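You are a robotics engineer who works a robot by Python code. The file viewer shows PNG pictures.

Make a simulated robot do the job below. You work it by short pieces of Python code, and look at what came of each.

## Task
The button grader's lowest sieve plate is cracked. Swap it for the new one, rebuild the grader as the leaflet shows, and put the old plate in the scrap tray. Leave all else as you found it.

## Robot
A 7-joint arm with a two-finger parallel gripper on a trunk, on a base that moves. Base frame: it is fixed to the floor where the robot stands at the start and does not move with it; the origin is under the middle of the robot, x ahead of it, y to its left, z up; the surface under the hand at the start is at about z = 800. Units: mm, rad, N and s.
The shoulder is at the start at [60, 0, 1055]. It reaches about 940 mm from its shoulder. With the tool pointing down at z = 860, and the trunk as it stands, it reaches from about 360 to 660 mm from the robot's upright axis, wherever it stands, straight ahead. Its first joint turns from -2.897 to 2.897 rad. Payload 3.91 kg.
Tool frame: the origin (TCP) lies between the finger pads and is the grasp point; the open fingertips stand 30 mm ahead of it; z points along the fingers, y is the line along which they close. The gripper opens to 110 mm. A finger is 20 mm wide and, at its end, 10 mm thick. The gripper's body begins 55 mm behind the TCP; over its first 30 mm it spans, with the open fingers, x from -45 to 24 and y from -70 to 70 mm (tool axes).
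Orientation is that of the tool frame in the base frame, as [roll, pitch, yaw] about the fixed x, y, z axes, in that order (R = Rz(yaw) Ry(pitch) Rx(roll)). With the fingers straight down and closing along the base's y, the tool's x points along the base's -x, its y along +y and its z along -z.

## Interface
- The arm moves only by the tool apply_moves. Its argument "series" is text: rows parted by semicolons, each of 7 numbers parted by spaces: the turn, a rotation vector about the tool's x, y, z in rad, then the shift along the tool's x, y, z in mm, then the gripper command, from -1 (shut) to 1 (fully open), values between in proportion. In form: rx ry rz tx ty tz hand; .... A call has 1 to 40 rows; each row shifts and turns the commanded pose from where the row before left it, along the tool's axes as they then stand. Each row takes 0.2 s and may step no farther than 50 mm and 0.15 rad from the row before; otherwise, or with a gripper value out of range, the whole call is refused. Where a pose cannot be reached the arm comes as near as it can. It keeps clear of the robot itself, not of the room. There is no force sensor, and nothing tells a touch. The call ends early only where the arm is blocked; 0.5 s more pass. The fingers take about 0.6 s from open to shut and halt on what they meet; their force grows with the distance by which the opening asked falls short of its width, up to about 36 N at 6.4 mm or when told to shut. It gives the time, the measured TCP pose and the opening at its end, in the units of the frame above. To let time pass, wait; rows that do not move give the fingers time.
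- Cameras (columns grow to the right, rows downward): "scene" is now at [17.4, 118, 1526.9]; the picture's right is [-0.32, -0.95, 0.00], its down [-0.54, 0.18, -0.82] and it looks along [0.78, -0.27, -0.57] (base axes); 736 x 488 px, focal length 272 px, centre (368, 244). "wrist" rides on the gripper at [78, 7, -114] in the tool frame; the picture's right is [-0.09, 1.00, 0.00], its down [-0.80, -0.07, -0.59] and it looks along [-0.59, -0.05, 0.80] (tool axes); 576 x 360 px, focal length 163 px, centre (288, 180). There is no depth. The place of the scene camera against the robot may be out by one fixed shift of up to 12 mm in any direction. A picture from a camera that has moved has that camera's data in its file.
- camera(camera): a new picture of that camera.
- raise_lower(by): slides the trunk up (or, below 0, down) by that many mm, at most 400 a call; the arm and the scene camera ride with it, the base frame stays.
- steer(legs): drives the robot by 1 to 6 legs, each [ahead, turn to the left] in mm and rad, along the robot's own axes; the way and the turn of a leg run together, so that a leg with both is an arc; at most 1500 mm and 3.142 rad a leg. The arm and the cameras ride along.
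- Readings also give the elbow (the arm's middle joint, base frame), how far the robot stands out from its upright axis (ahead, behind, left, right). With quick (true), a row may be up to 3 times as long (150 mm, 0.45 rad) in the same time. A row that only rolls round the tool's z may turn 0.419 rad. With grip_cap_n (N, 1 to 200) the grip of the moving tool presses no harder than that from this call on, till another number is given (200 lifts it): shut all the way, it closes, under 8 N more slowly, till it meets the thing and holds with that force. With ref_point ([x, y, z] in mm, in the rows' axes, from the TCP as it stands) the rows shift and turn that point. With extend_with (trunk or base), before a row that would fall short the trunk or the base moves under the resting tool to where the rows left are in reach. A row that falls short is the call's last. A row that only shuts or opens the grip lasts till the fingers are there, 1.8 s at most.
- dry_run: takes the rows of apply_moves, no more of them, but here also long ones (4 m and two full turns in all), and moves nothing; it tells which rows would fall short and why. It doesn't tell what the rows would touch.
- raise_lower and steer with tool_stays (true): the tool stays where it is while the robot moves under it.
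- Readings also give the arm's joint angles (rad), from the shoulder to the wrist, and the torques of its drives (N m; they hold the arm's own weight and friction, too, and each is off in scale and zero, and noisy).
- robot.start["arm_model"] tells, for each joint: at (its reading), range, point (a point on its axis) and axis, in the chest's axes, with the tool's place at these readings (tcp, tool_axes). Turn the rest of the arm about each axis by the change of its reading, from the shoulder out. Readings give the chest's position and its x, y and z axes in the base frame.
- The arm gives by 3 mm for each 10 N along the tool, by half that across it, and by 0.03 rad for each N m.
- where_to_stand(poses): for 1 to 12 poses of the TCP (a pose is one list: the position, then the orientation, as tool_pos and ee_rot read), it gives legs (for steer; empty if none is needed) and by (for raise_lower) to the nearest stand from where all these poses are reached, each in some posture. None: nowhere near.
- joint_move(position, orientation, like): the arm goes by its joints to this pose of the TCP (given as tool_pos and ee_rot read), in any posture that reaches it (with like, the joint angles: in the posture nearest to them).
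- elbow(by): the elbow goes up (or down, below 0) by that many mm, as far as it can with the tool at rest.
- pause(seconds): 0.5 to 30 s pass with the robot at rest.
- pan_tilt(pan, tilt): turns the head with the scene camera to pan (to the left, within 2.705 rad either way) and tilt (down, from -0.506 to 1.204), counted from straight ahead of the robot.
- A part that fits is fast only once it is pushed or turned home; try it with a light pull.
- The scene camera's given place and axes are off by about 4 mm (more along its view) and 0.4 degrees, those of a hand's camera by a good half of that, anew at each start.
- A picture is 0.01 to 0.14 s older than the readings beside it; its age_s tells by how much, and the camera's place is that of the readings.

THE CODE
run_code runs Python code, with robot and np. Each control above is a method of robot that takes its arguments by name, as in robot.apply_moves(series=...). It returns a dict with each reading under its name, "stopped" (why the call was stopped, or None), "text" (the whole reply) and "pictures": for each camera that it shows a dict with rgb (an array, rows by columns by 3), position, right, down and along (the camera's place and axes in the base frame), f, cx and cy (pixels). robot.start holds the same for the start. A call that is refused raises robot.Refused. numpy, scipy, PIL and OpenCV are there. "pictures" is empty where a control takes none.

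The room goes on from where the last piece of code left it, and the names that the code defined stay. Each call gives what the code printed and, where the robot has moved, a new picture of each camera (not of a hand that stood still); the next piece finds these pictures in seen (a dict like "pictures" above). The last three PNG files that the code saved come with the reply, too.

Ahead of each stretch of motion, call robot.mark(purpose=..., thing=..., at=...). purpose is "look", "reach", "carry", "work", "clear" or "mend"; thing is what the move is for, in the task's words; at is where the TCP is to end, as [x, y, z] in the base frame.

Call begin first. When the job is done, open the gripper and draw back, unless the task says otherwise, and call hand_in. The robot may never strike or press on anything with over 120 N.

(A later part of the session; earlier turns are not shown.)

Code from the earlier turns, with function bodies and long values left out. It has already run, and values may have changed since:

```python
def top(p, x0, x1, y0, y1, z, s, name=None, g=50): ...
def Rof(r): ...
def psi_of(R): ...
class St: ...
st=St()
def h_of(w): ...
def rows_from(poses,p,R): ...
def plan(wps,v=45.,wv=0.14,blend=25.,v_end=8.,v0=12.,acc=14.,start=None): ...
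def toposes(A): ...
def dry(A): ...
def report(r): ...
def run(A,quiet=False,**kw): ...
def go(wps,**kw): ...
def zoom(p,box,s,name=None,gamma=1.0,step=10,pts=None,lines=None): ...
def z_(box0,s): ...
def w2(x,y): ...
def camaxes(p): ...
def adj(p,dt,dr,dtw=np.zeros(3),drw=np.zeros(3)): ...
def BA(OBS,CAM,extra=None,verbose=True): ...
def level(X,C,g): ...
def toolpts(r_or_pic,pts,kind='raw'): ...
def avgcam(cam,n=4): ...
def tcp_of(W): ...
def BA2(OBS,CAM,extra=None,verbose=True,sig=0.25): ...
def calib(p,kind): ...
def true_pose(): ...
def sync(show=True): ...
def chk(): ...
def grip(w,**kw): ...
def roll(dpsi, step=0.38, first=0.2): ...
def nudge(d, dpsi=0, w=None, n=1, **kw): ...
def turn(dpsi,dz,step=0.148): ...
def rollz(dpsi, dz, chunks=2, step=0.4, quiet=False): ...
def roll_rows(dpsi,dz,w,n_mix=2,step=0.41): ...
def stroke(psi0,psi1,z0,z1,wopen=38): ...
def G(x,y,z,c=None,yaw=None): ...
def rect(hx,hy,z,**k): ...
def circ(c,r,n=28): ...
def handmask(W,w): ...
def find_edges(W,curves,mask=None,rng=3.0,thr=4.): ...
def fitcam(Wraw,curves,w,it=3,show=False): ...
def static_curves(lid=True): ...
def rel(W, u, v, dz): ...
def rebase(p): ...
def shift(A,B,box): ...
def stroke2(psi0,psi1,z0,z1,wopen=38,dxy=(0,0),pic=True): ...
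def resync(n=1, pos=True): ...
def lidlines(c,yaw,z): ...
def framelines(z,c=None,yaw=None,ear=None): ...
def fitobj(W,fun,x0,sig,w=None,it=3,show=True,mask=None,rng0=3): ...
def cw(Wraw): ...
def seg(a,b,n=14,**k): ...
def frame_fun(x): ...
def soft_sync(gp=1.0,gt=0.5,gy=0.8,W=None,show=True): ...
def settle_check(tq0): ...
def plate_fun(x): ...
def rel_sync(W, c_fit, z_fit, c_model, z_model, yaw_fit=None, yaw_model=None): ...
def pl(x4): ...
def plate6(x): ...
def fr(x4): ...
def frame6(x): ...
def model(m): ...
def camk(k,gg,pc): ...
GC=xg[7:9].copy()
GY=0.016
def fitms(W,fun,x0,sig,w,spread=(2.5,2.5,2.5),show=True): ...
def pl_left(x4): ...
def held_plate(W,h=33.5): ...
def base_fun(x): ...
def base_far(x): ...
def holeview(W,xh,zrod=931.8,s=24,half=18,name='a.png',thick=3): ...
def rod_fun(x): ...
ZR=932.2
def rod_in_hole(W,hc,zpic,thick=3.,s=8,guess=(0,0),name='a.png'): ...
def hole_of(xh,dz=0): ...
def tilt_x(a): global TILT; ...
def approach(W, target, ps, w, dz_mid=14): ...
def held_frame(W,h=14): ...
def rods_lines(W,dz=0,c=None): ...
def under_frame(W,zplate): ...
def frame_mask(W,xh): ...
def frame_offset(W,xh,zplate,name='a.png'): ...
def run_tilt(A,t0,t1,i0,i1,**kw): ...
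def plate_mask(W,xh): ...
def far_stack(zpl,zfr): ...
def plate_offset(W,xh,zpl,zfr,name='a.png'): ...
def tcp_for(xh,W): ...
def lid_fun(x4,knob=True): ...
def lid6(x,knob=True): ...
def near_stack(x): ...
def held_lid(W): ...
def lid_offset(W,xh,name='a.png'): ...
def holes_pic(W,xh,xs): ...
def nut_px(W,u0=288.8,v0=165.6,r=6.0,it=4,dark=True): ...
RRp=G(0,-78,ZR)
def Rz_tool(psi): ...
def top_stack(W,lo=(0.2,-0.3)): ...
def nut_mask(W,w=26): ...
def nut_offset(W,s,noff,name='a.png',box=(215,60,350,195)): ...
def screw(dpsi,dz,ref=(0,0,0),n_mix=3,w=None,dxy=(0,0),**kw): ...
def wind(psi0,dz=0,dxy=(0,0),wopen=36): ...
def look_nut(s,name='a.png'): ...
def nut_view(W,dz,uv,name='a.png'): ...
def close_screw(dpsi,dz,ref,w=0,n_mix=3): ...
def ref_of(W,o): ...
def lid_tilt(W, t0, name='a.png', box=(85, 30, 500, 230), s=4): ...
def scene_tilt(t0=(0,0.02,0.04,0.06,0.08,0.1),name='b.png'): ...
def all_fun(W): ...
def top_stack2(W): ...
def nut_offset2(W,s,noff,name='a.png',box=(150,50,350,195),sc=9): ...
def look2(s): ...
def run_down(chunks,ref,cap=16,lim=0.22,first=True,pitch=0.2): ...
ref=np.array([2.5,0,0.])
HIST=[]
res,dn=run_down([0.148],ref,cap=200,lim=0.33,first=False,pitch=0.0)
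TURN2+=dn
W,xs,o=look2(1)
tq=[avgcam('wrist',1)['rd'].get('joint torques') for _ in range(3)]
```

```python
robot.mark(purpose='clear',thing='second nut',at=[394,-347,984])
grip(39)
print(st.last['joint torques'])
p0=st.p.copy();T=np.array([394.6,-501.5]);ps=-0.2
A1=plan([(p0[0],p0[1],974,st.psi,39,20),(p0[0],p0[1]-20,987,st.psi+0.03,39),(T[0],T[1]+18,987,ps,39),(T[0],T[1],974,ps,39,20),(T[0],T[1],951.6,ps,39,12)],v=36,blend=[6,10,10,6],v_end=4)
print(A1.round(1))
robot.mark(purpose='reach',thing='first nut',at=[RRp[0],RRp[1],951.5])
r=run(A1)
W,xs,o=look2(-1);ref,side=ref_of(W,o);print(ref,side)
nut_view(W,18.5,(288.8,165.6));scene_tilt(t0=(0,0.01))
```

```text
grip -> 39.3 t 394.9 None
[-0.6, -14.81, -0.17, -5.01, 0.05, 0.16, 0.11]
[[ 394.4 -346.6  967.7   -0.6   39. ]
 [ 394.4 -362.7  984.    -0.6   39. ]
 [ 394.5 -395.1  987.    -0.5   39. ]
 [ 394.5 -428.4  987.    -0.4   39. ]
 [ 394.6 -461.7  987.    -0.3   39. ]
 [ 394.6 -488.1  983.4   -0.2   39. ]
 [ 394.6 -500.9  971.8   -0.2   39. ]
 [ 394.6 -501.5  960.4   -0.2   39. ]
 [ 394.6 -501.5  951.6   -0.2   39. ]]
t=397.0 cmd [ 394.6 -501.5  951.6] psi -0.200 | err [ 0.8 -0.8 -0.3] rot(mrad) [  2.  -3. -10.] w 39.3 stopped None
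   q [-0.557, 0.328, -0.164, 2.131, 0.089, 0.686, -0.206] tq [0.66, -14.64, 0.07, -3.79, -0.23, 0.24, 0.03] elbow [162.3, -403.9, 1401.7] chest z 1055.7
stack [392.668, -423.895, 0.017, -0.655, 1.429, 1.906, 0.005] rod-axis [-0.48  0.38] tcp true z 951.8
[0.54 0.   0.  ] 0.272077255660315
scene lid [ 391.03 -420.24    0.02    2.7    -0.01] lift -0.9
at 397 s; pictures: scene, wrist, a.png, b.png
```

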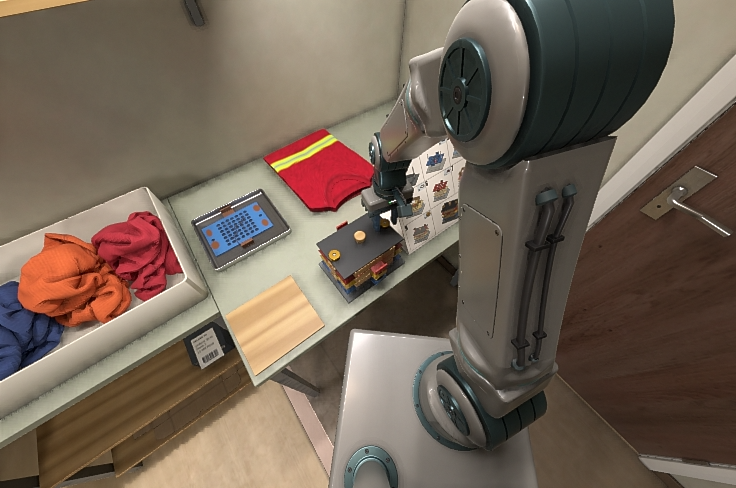

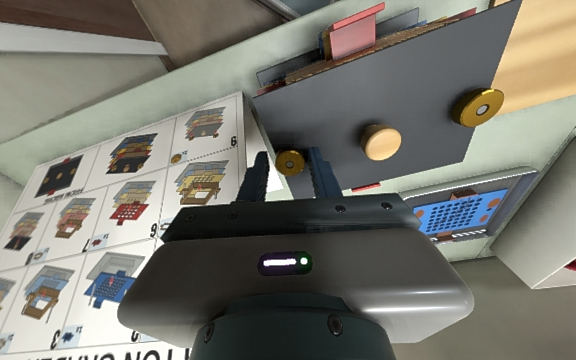

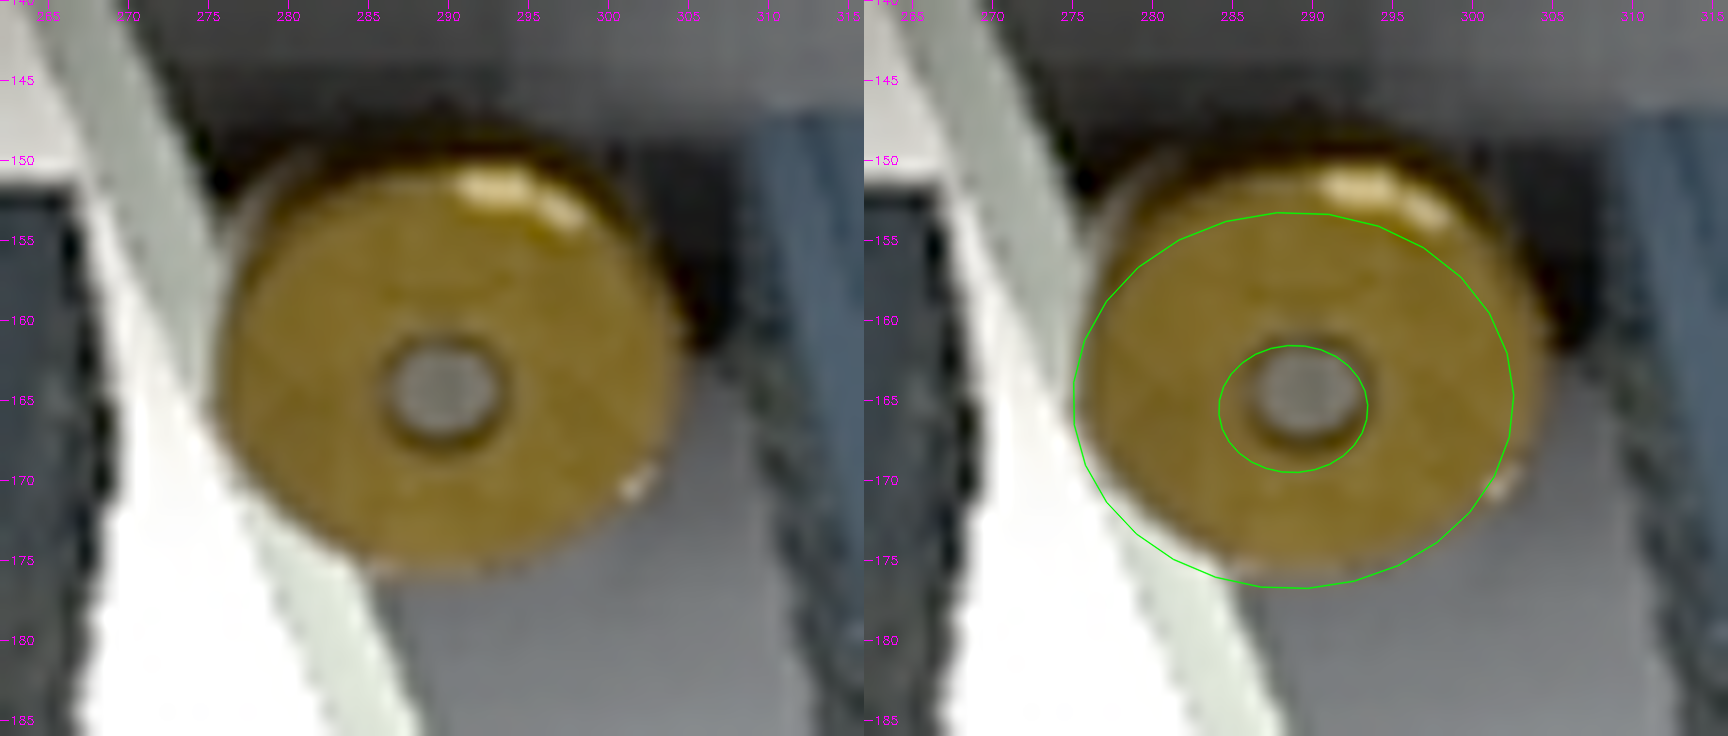

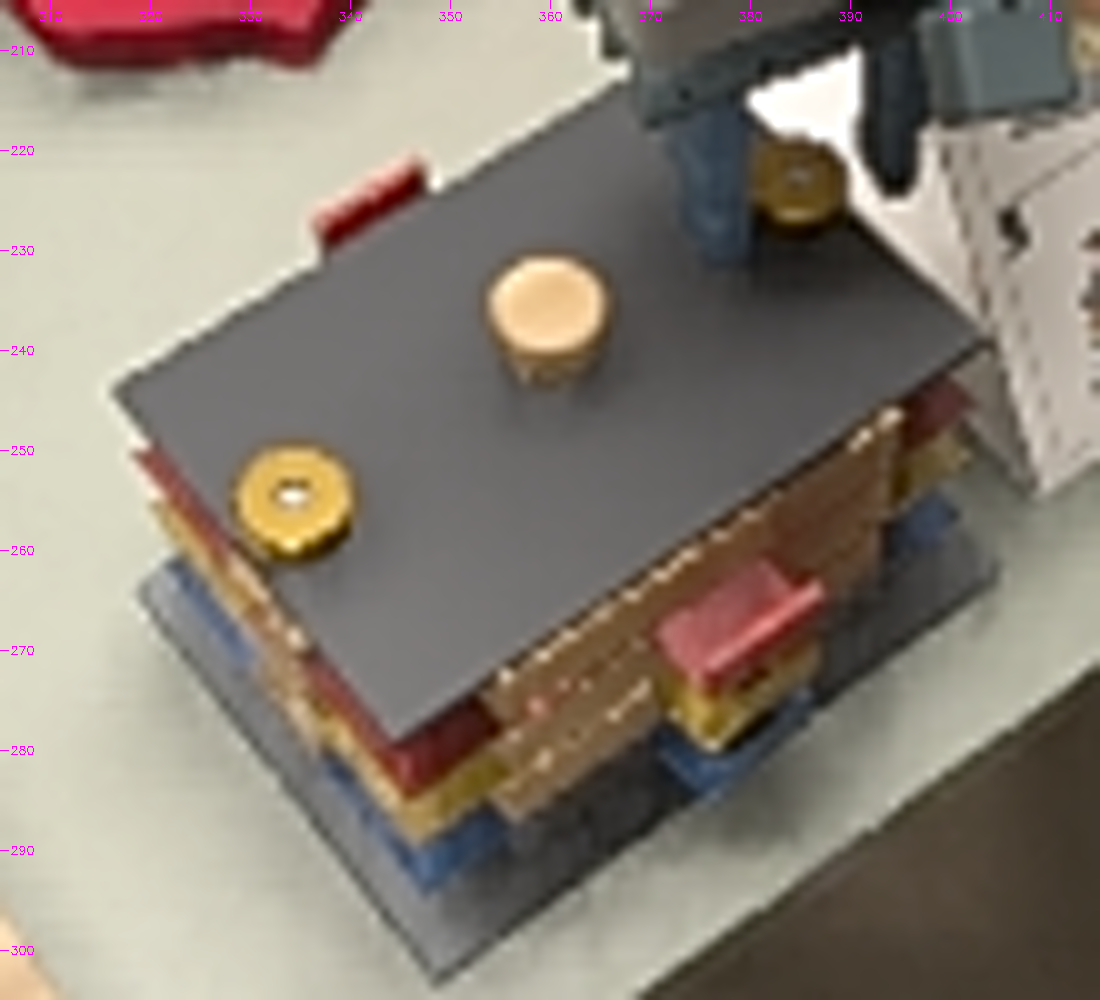

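```python
robot.mark(purpose='work',thing='first nut, tighten it',at=[RRp[0],RRp[1],951.3])
H1=[];T1=0
for k in range(7):
    res,dn=run_down([0.148] if (H1 and H1[-1][1]>0.25) else [0.35],(0.6,0,0),cap=200,lim=0.47,first=(k==0),pitch=0.1);T1+=dn
    W,xs,o=look2(-1);H1.append((round(T1,2),st.last['joint torques'][6],round(float(xs[2]),4)))
    if res!='free' or abs(xs[2]-GY)>0.02: break
print(H1)
nut_view(W,18.5,(288.8,165));scene_tilt(t0=(0,0.01))
```

```text
t=398.3 cmd [ 394.52 -501.69  951.57] psi -0.550 | err [0.28 1.29 1.03] rot(mrad) [-2. -2. -1.] w 26.7 stopped None
   q [-0.618, 0.33, -0.234, 2.131, 0.119, 0.689, 0.108] tq [0.77, -14.26, -1.03, -4.38, -0.18, 0.03, 0.21] elbow [163.0, -397.7, 1399.9] chest z 1055.5
stack [391.977, -422.485, 0.015, -0.816, 1.586, 0.504, 0.003] rod-axis [-0.94  0.99] tcp true z 952.3
t=399.2 cmd [ 394.38 -501.85  951.53] psi -0.900 | err [0.32 1.35 0.87] rot(mrad) [ -1.  -2. -11.] w 25.5 stopped None
   q [-0.682, 0.337, -0.305, 2.131, 0.155, 0.693, 0.435] tq [0.18, -14.6, -0.28, -3.98, -0.11, 0.63, -0.08] elbow [169.1, -390.7, 1402.2] chest z 1055.6
stack [393.233, -422.657, 0.016, -0.015, 0.858, 0.486, 0.0] rod-axis [-0.28  1.26] tcp true z 951.6
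t=400.1 cmd [ 394.2  -501.95  951.5 ] psi -1.250 | err [0.3  1.45 0.8 ] rot(mrad) [ 1. -2.  2.] w 24.6 stopped None
   q [-0.77, 0.346, -0.408, 2.131, 0.208, 0.698, 0.726] tq [-0.74, -14.21, -0.32, -3.57, 0.38, 0.76, 0.29] elbow [171.3, -381.5, 1402.2] chest z 1055.1
stack [392.873, -421.882, 0.015, 0.039, 1.032, 0.534, -0.002] rod-axis [-0.21  1.18] tcp true z 951.7
t=400.6 cmd [ 394.12 -501.97  951.48] psi -1.398 | err [0.28 1.47 0.82] rot(mrad) [-3.  1.  9.] w 24.6 stopped None
   q [-0.794, 0.351, -0.438, 2.131, 0.223, 0.702, 0.85] tq [-0.4, -14.57, -0.84, -4.24, 0.41, -0.07, 0.36] elbow [171.5, -377.3, 1398.9] chest z 1055.1
stack [393.372, -423.147, 0.015, -0.822, 1.052, 0.462, -0.0] rod-axis [-0.08  1.31] tcp true z 951.7
t=401.1 cmd [ 394.03 -501.98  951.47] psi -1.546 | err [0.27 1.48 0.83] rot(mrad) [-2. -1.  5.] w 24.6 stopped None
   q [-0.824, 0.354, -0.471, 2.133, 0.239, 0.703, 0.988] tq [-0.36, -16.29, -0.41, -4.12, 0.48, 0.72, 0.18] elbow [171.4, -375.4, 1400.2] chest z 1055.0
stack [392.046, -422.252, 0.015, -0.961, 0.983, 0.514, -0.003] rod-axis [0.26 1.34] tcp true z 951.6
t=402.0 cmd [ 393.82 -501.95  951.43] psi -1.896 | err [ 0.48 -0.05  0.57] rot(mrad) [-2. -4.  7.] w 24.7 stopped None
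   q [-0.881, 0.365, -0.541, 2.135, 0.288, 0.709, 1.292] tq [0.61, -15.03, -0.62, -4.94, 0.65, 0.76, 0.38] elbow [176.5, -366.8, 1398.0] chest z 1055.1
stack [391.604, -422.864, 0.016, 1.185, 0.96, 0.477, -0.0] rod-axis [0.32 1.24] tcp true z 951.6
t=402.5 cmd [ 393.74 -501.91  951.42] psi -2.044 | err [0.56 0.01 0.58] rot(mrad) [-0. -1. 14.] w 25.0 stopped None
   q [-0.908, 0.372, -0.572, 2.133, 0.305, 0.714, 1.415] tq [-0.17, -13.8, -1.04, -3.79, 0.86, 0.84, 0.57] elbow [175.4, -360.9, 1394.2] chest z 1055.2
stack [396.595, -422.069, 0.015, -0.459, -3.449, 0.523, -0.002] rod-axis [4.84 1.31] tcp true z 951.3
[(0.35, 0.21, 0.0146), (0.7, -0.08, 0.0161), (1.05, 0.29, 0.0153), (1.2, 0.36, 0.0155), (1.35, 0.18, 0.0152), (1.7, 0.38, 0.0155), (1.84, 0.57, 0.0153)]
scene lid [ 391.1  -420.3     0.02    2.45   -0.01] lift -0.8
at 402 s; pictures: scene, wrist, a.png, b.png
```

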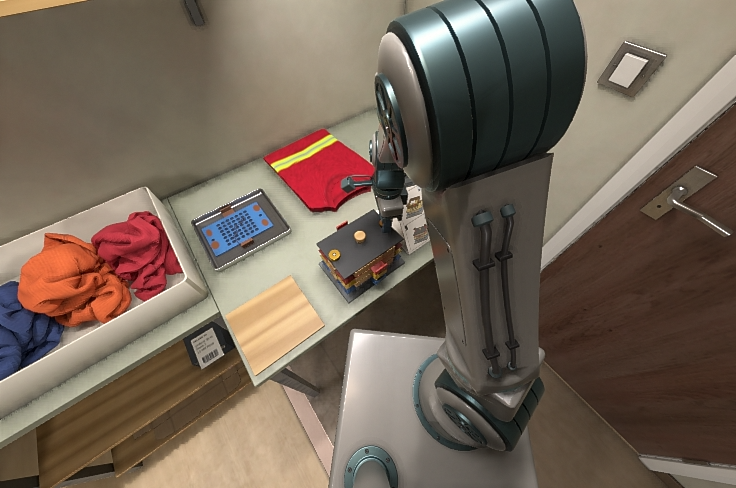

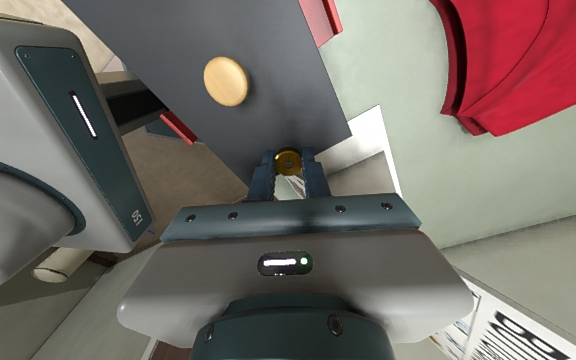

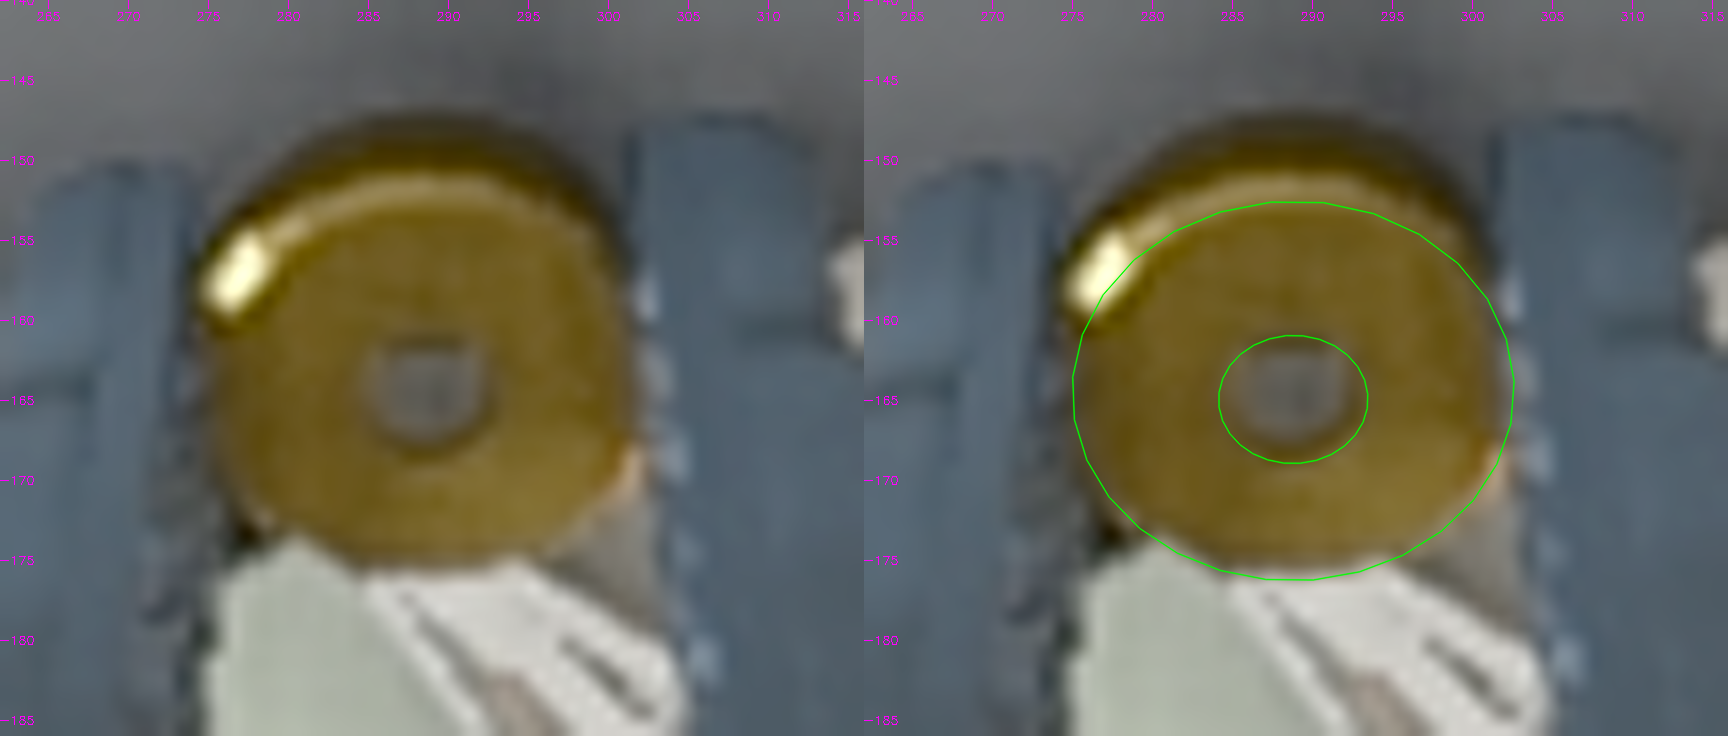

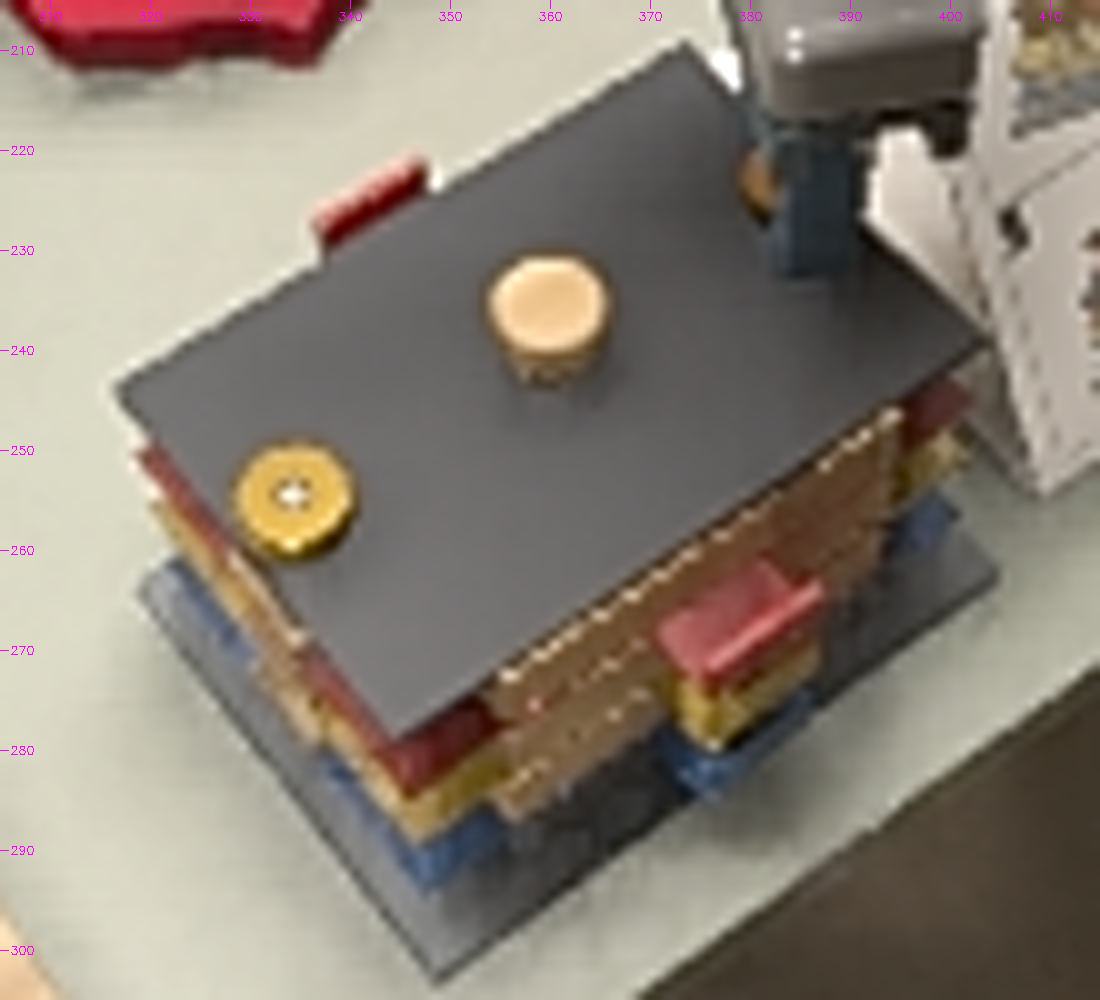

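```python
robot.mark(purpose='clear',thing='grader',at=[345,-400,1060])
grip(40)
p0=st.p.copy()
A1=plan([(p0[0],p0[1],985,st.psi,40,22),(p0[0]-15,p0[1]+35,1025,st.psi+0.1,60),(345,-400,1060,-1.571,110)],v=40,blend=[12,20],v_end=6)
print(A1.round(1));print(dry(A1))
r=run(A1)
S=avgcam('scene',6);Sc=calib(S,'scene')
_=zoom(Sc,(180,170,430,380),7,'a.png',0.85,step=20)
Wr=avgcam('wrist',5);W=cw(Wr)
_=zoom(W,(130,0,576,230),4,'b.png',0.8,step=20)
```

```text
grip -> 39.9 t 403.0 None
[[ 393.7 -501.9  968.9   -2.    40. ]
 [ 390.9 -495.4  992.4   -2.    43.7]
 [ 380.9 -472.1 1018.4   -2.    57.3]
 [ 368.3 -446.2 1035.9   -1.8   75.5]
 [ 356.7 -423.3 1047.8   -1.7   92.6]
 [ 348.8 -407.6 1056.    -1.6  104.3]
 [ 345.  -400.  1060.    -1.6  110. ]]
every row is in reach
t=404.8 cmd [ 345. -400. 1060.] psi -1.571 | err [-3.2 -1.4  1.6] rot(mrad) [-4.  0. -9.] w 110.0 stopped None
   q [-1.157, -0.035, -0.494, 2.213, -0.023, 0.956, 1.51] tq [0.04, -7.85, 0.3, -6.33, 0.06, 0.23, 0.03] elbow [32.2, -377.0, 1437.9] chest z 1055.1
at 405 s; pictures: scene, wrist, a.png, b.png
```

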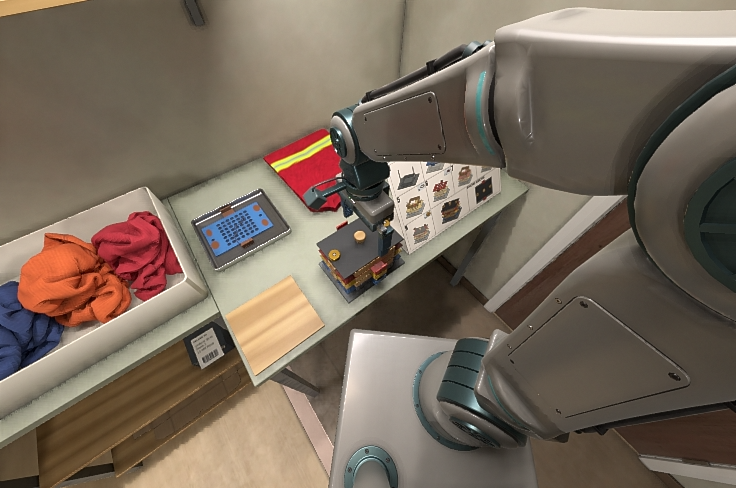

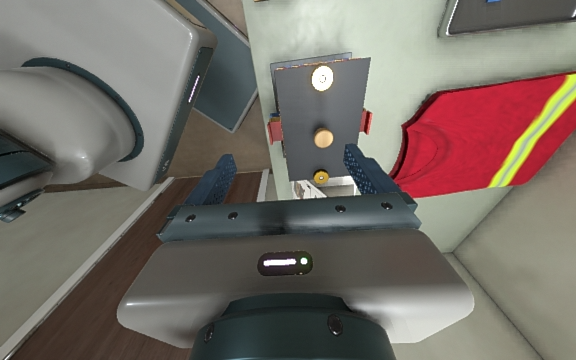

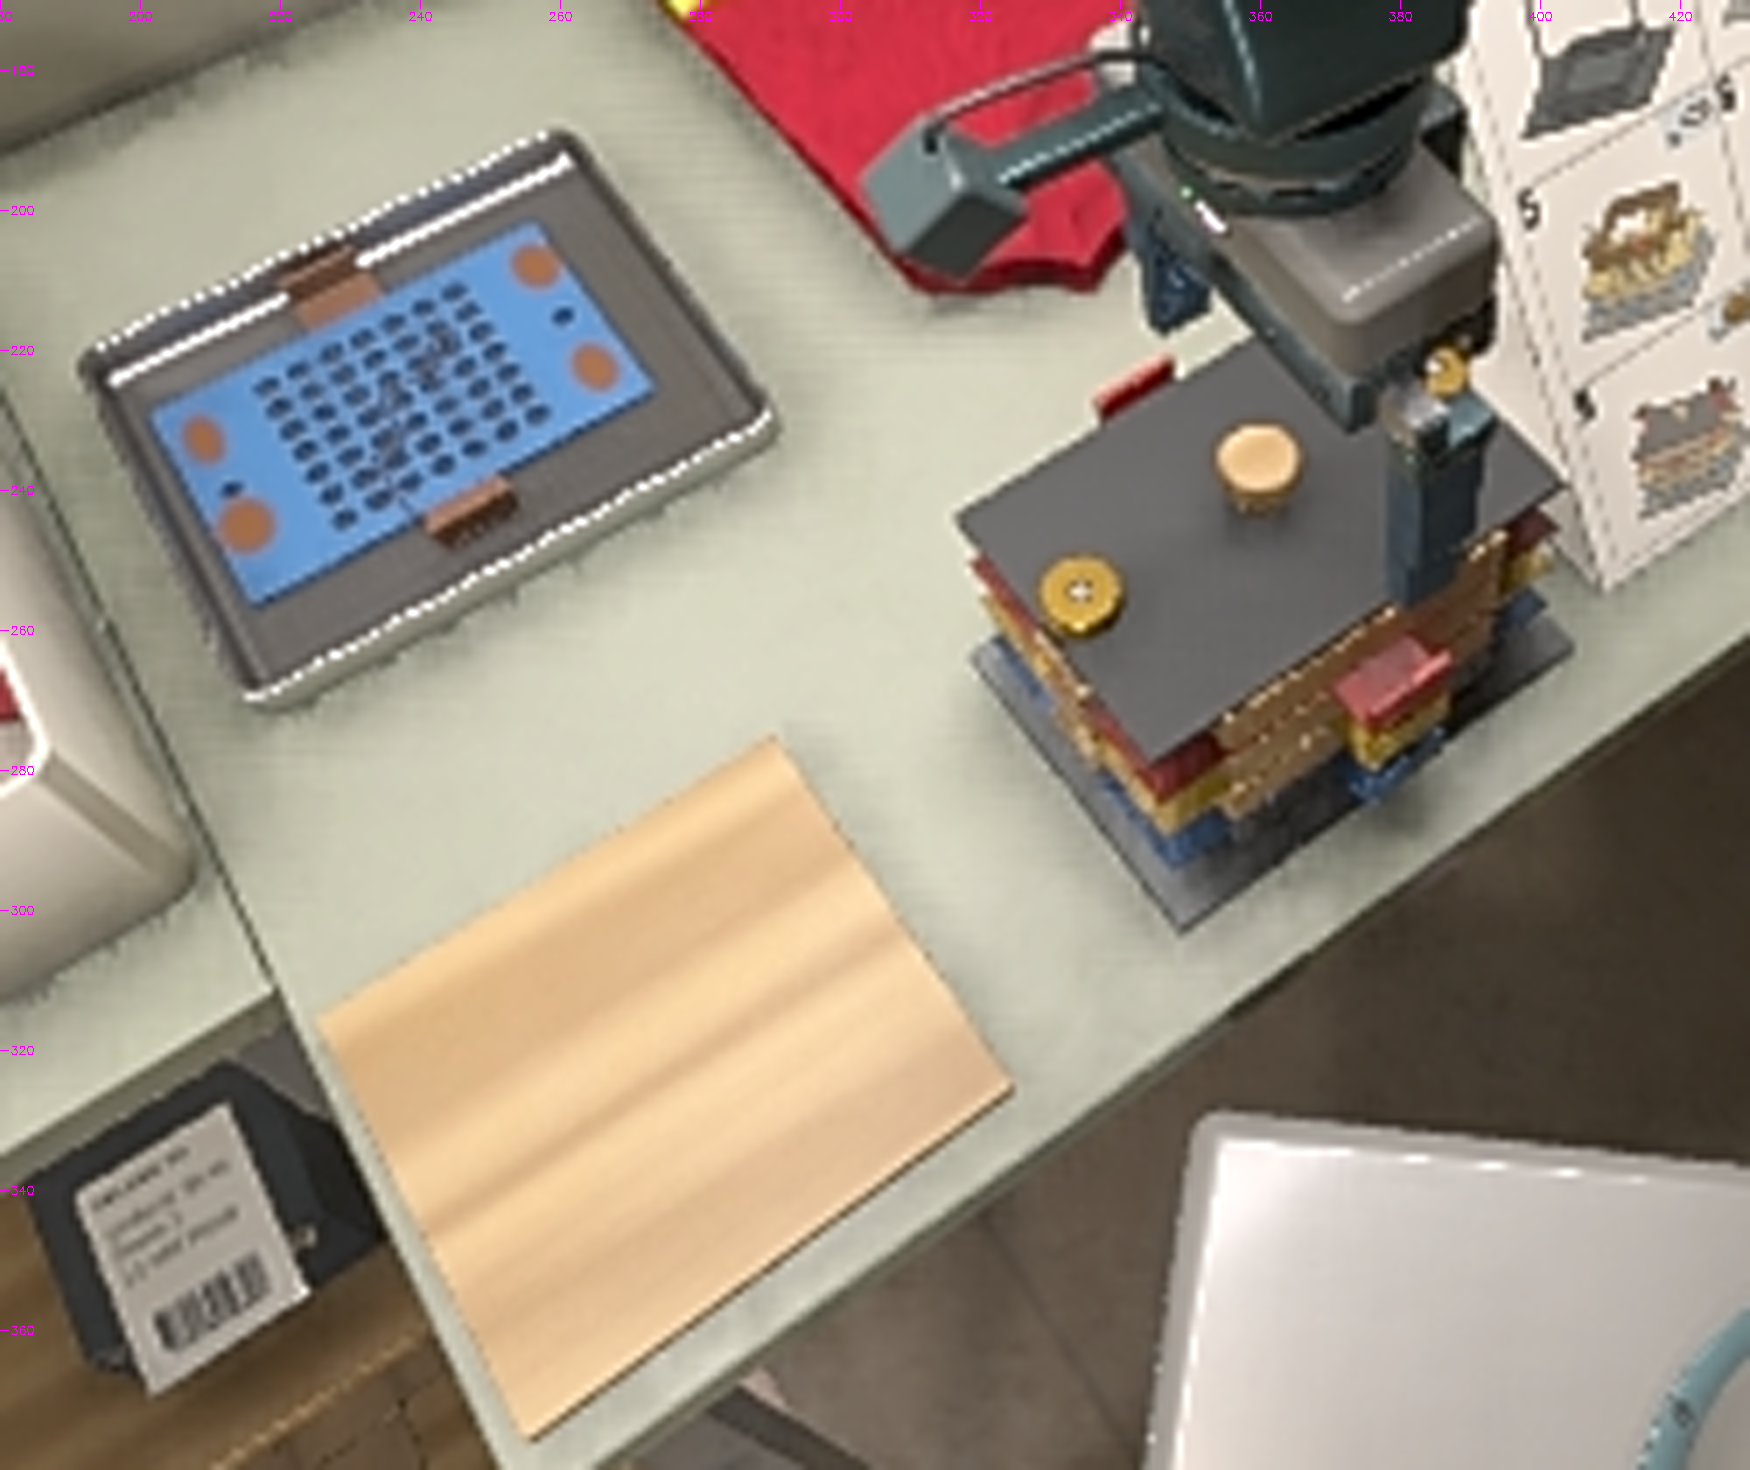

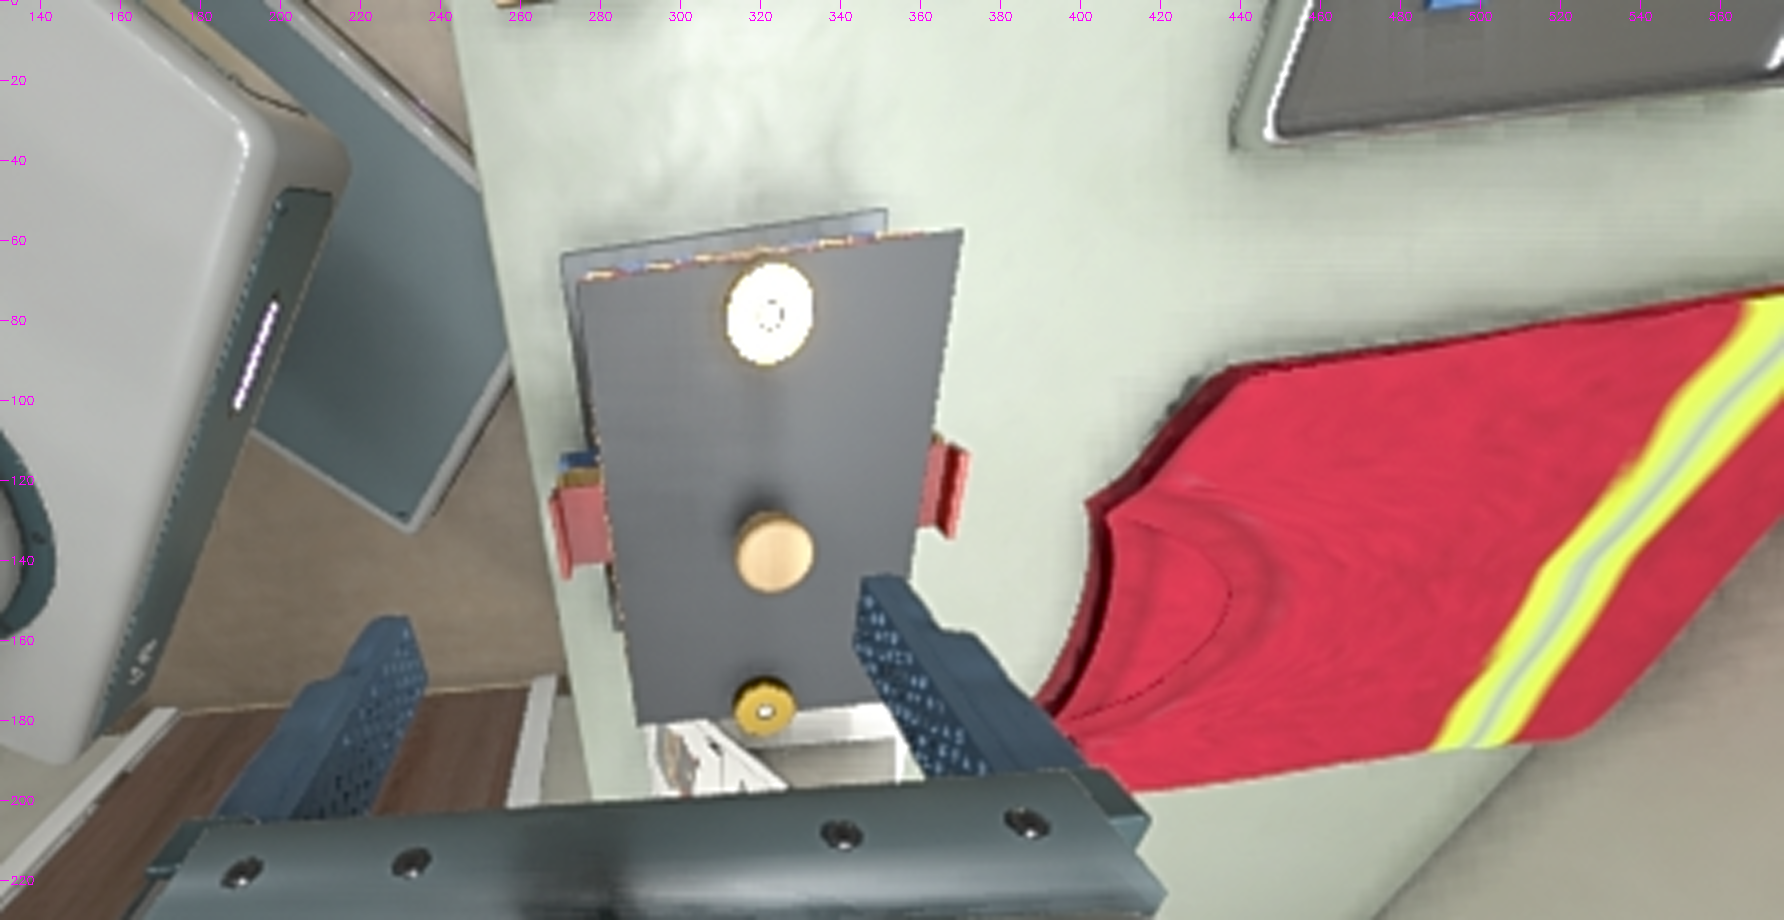

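```python
fn=top_stack2(W);m=handmask(W,110)
x=fitobj(W,fn,[*GC,GY,0,0.8,0.5,0.0],[2,2,.005,1.2,.6,.6,.008],mask=m,it=5,rng0=2.5)
xl=fitms(W,lambda x:lid6(x,False)[:4],[*GC,GY,917.4,0,0],[2,2,.01,1.5,.03,.03],110,spread=(1.5,1.5,1.5))
scene_tilt(t0=(0,0.01),name=None)
_=zoom(W,(255,40,385,195),10,'a.png',0.8,lines=fn(x)+circ(G(0,78,ZR+x[3],c=x[:2],yaw=x[2]),3)+circ(G(0,-78,ZR+x[3],c=x[:2],yaw=x[2]),3))
```

```text
fit [392.2343, -422.9672, 0.0151, 0.2188, 1.1429, 1.3034, -0.0] n 236 med 0.18
fit [393.1702, -421.3315, 0.0152, 918.6062, -0.0013, -0.0019] score 46/73
scene lid [ 392.15 -420.61    0.02    0.72    0.  ] lift 0.1
at 405 s; pictures: a.png
```

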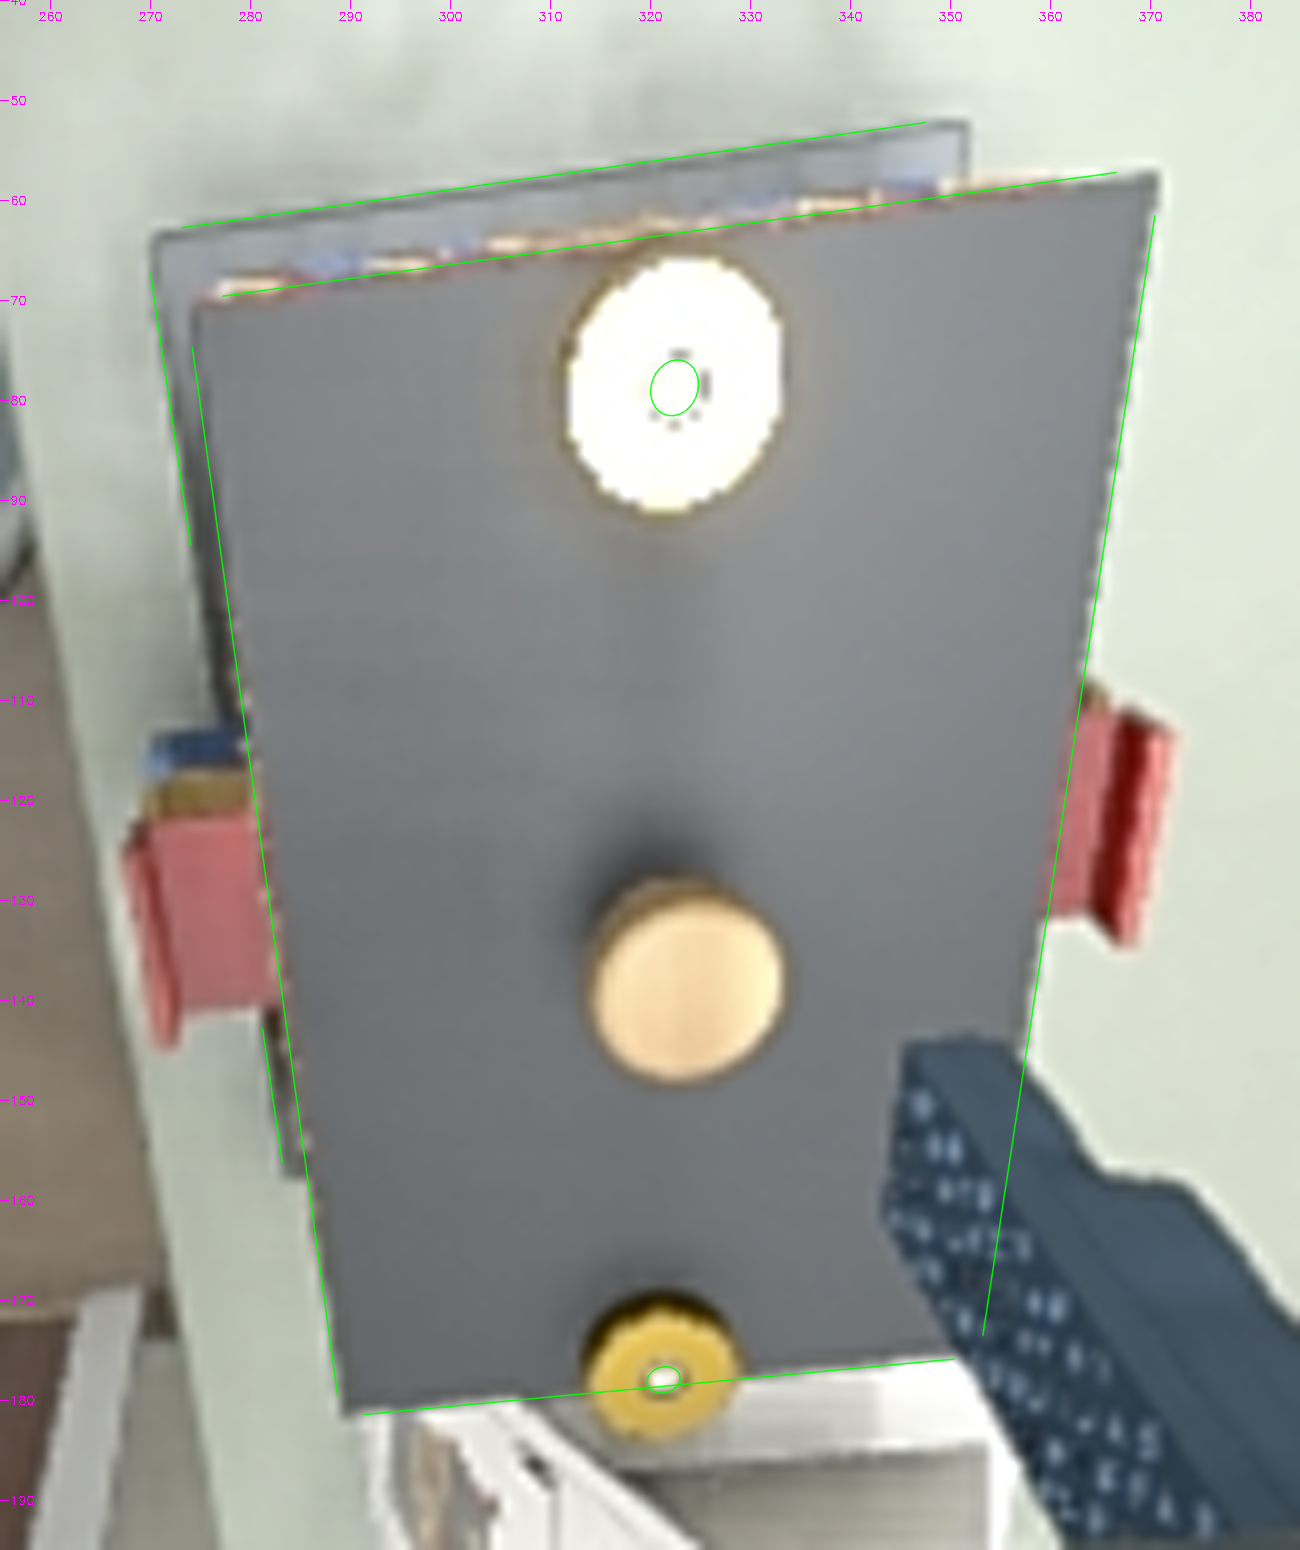

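Request:
hand_in()

```text
Handed in.
```

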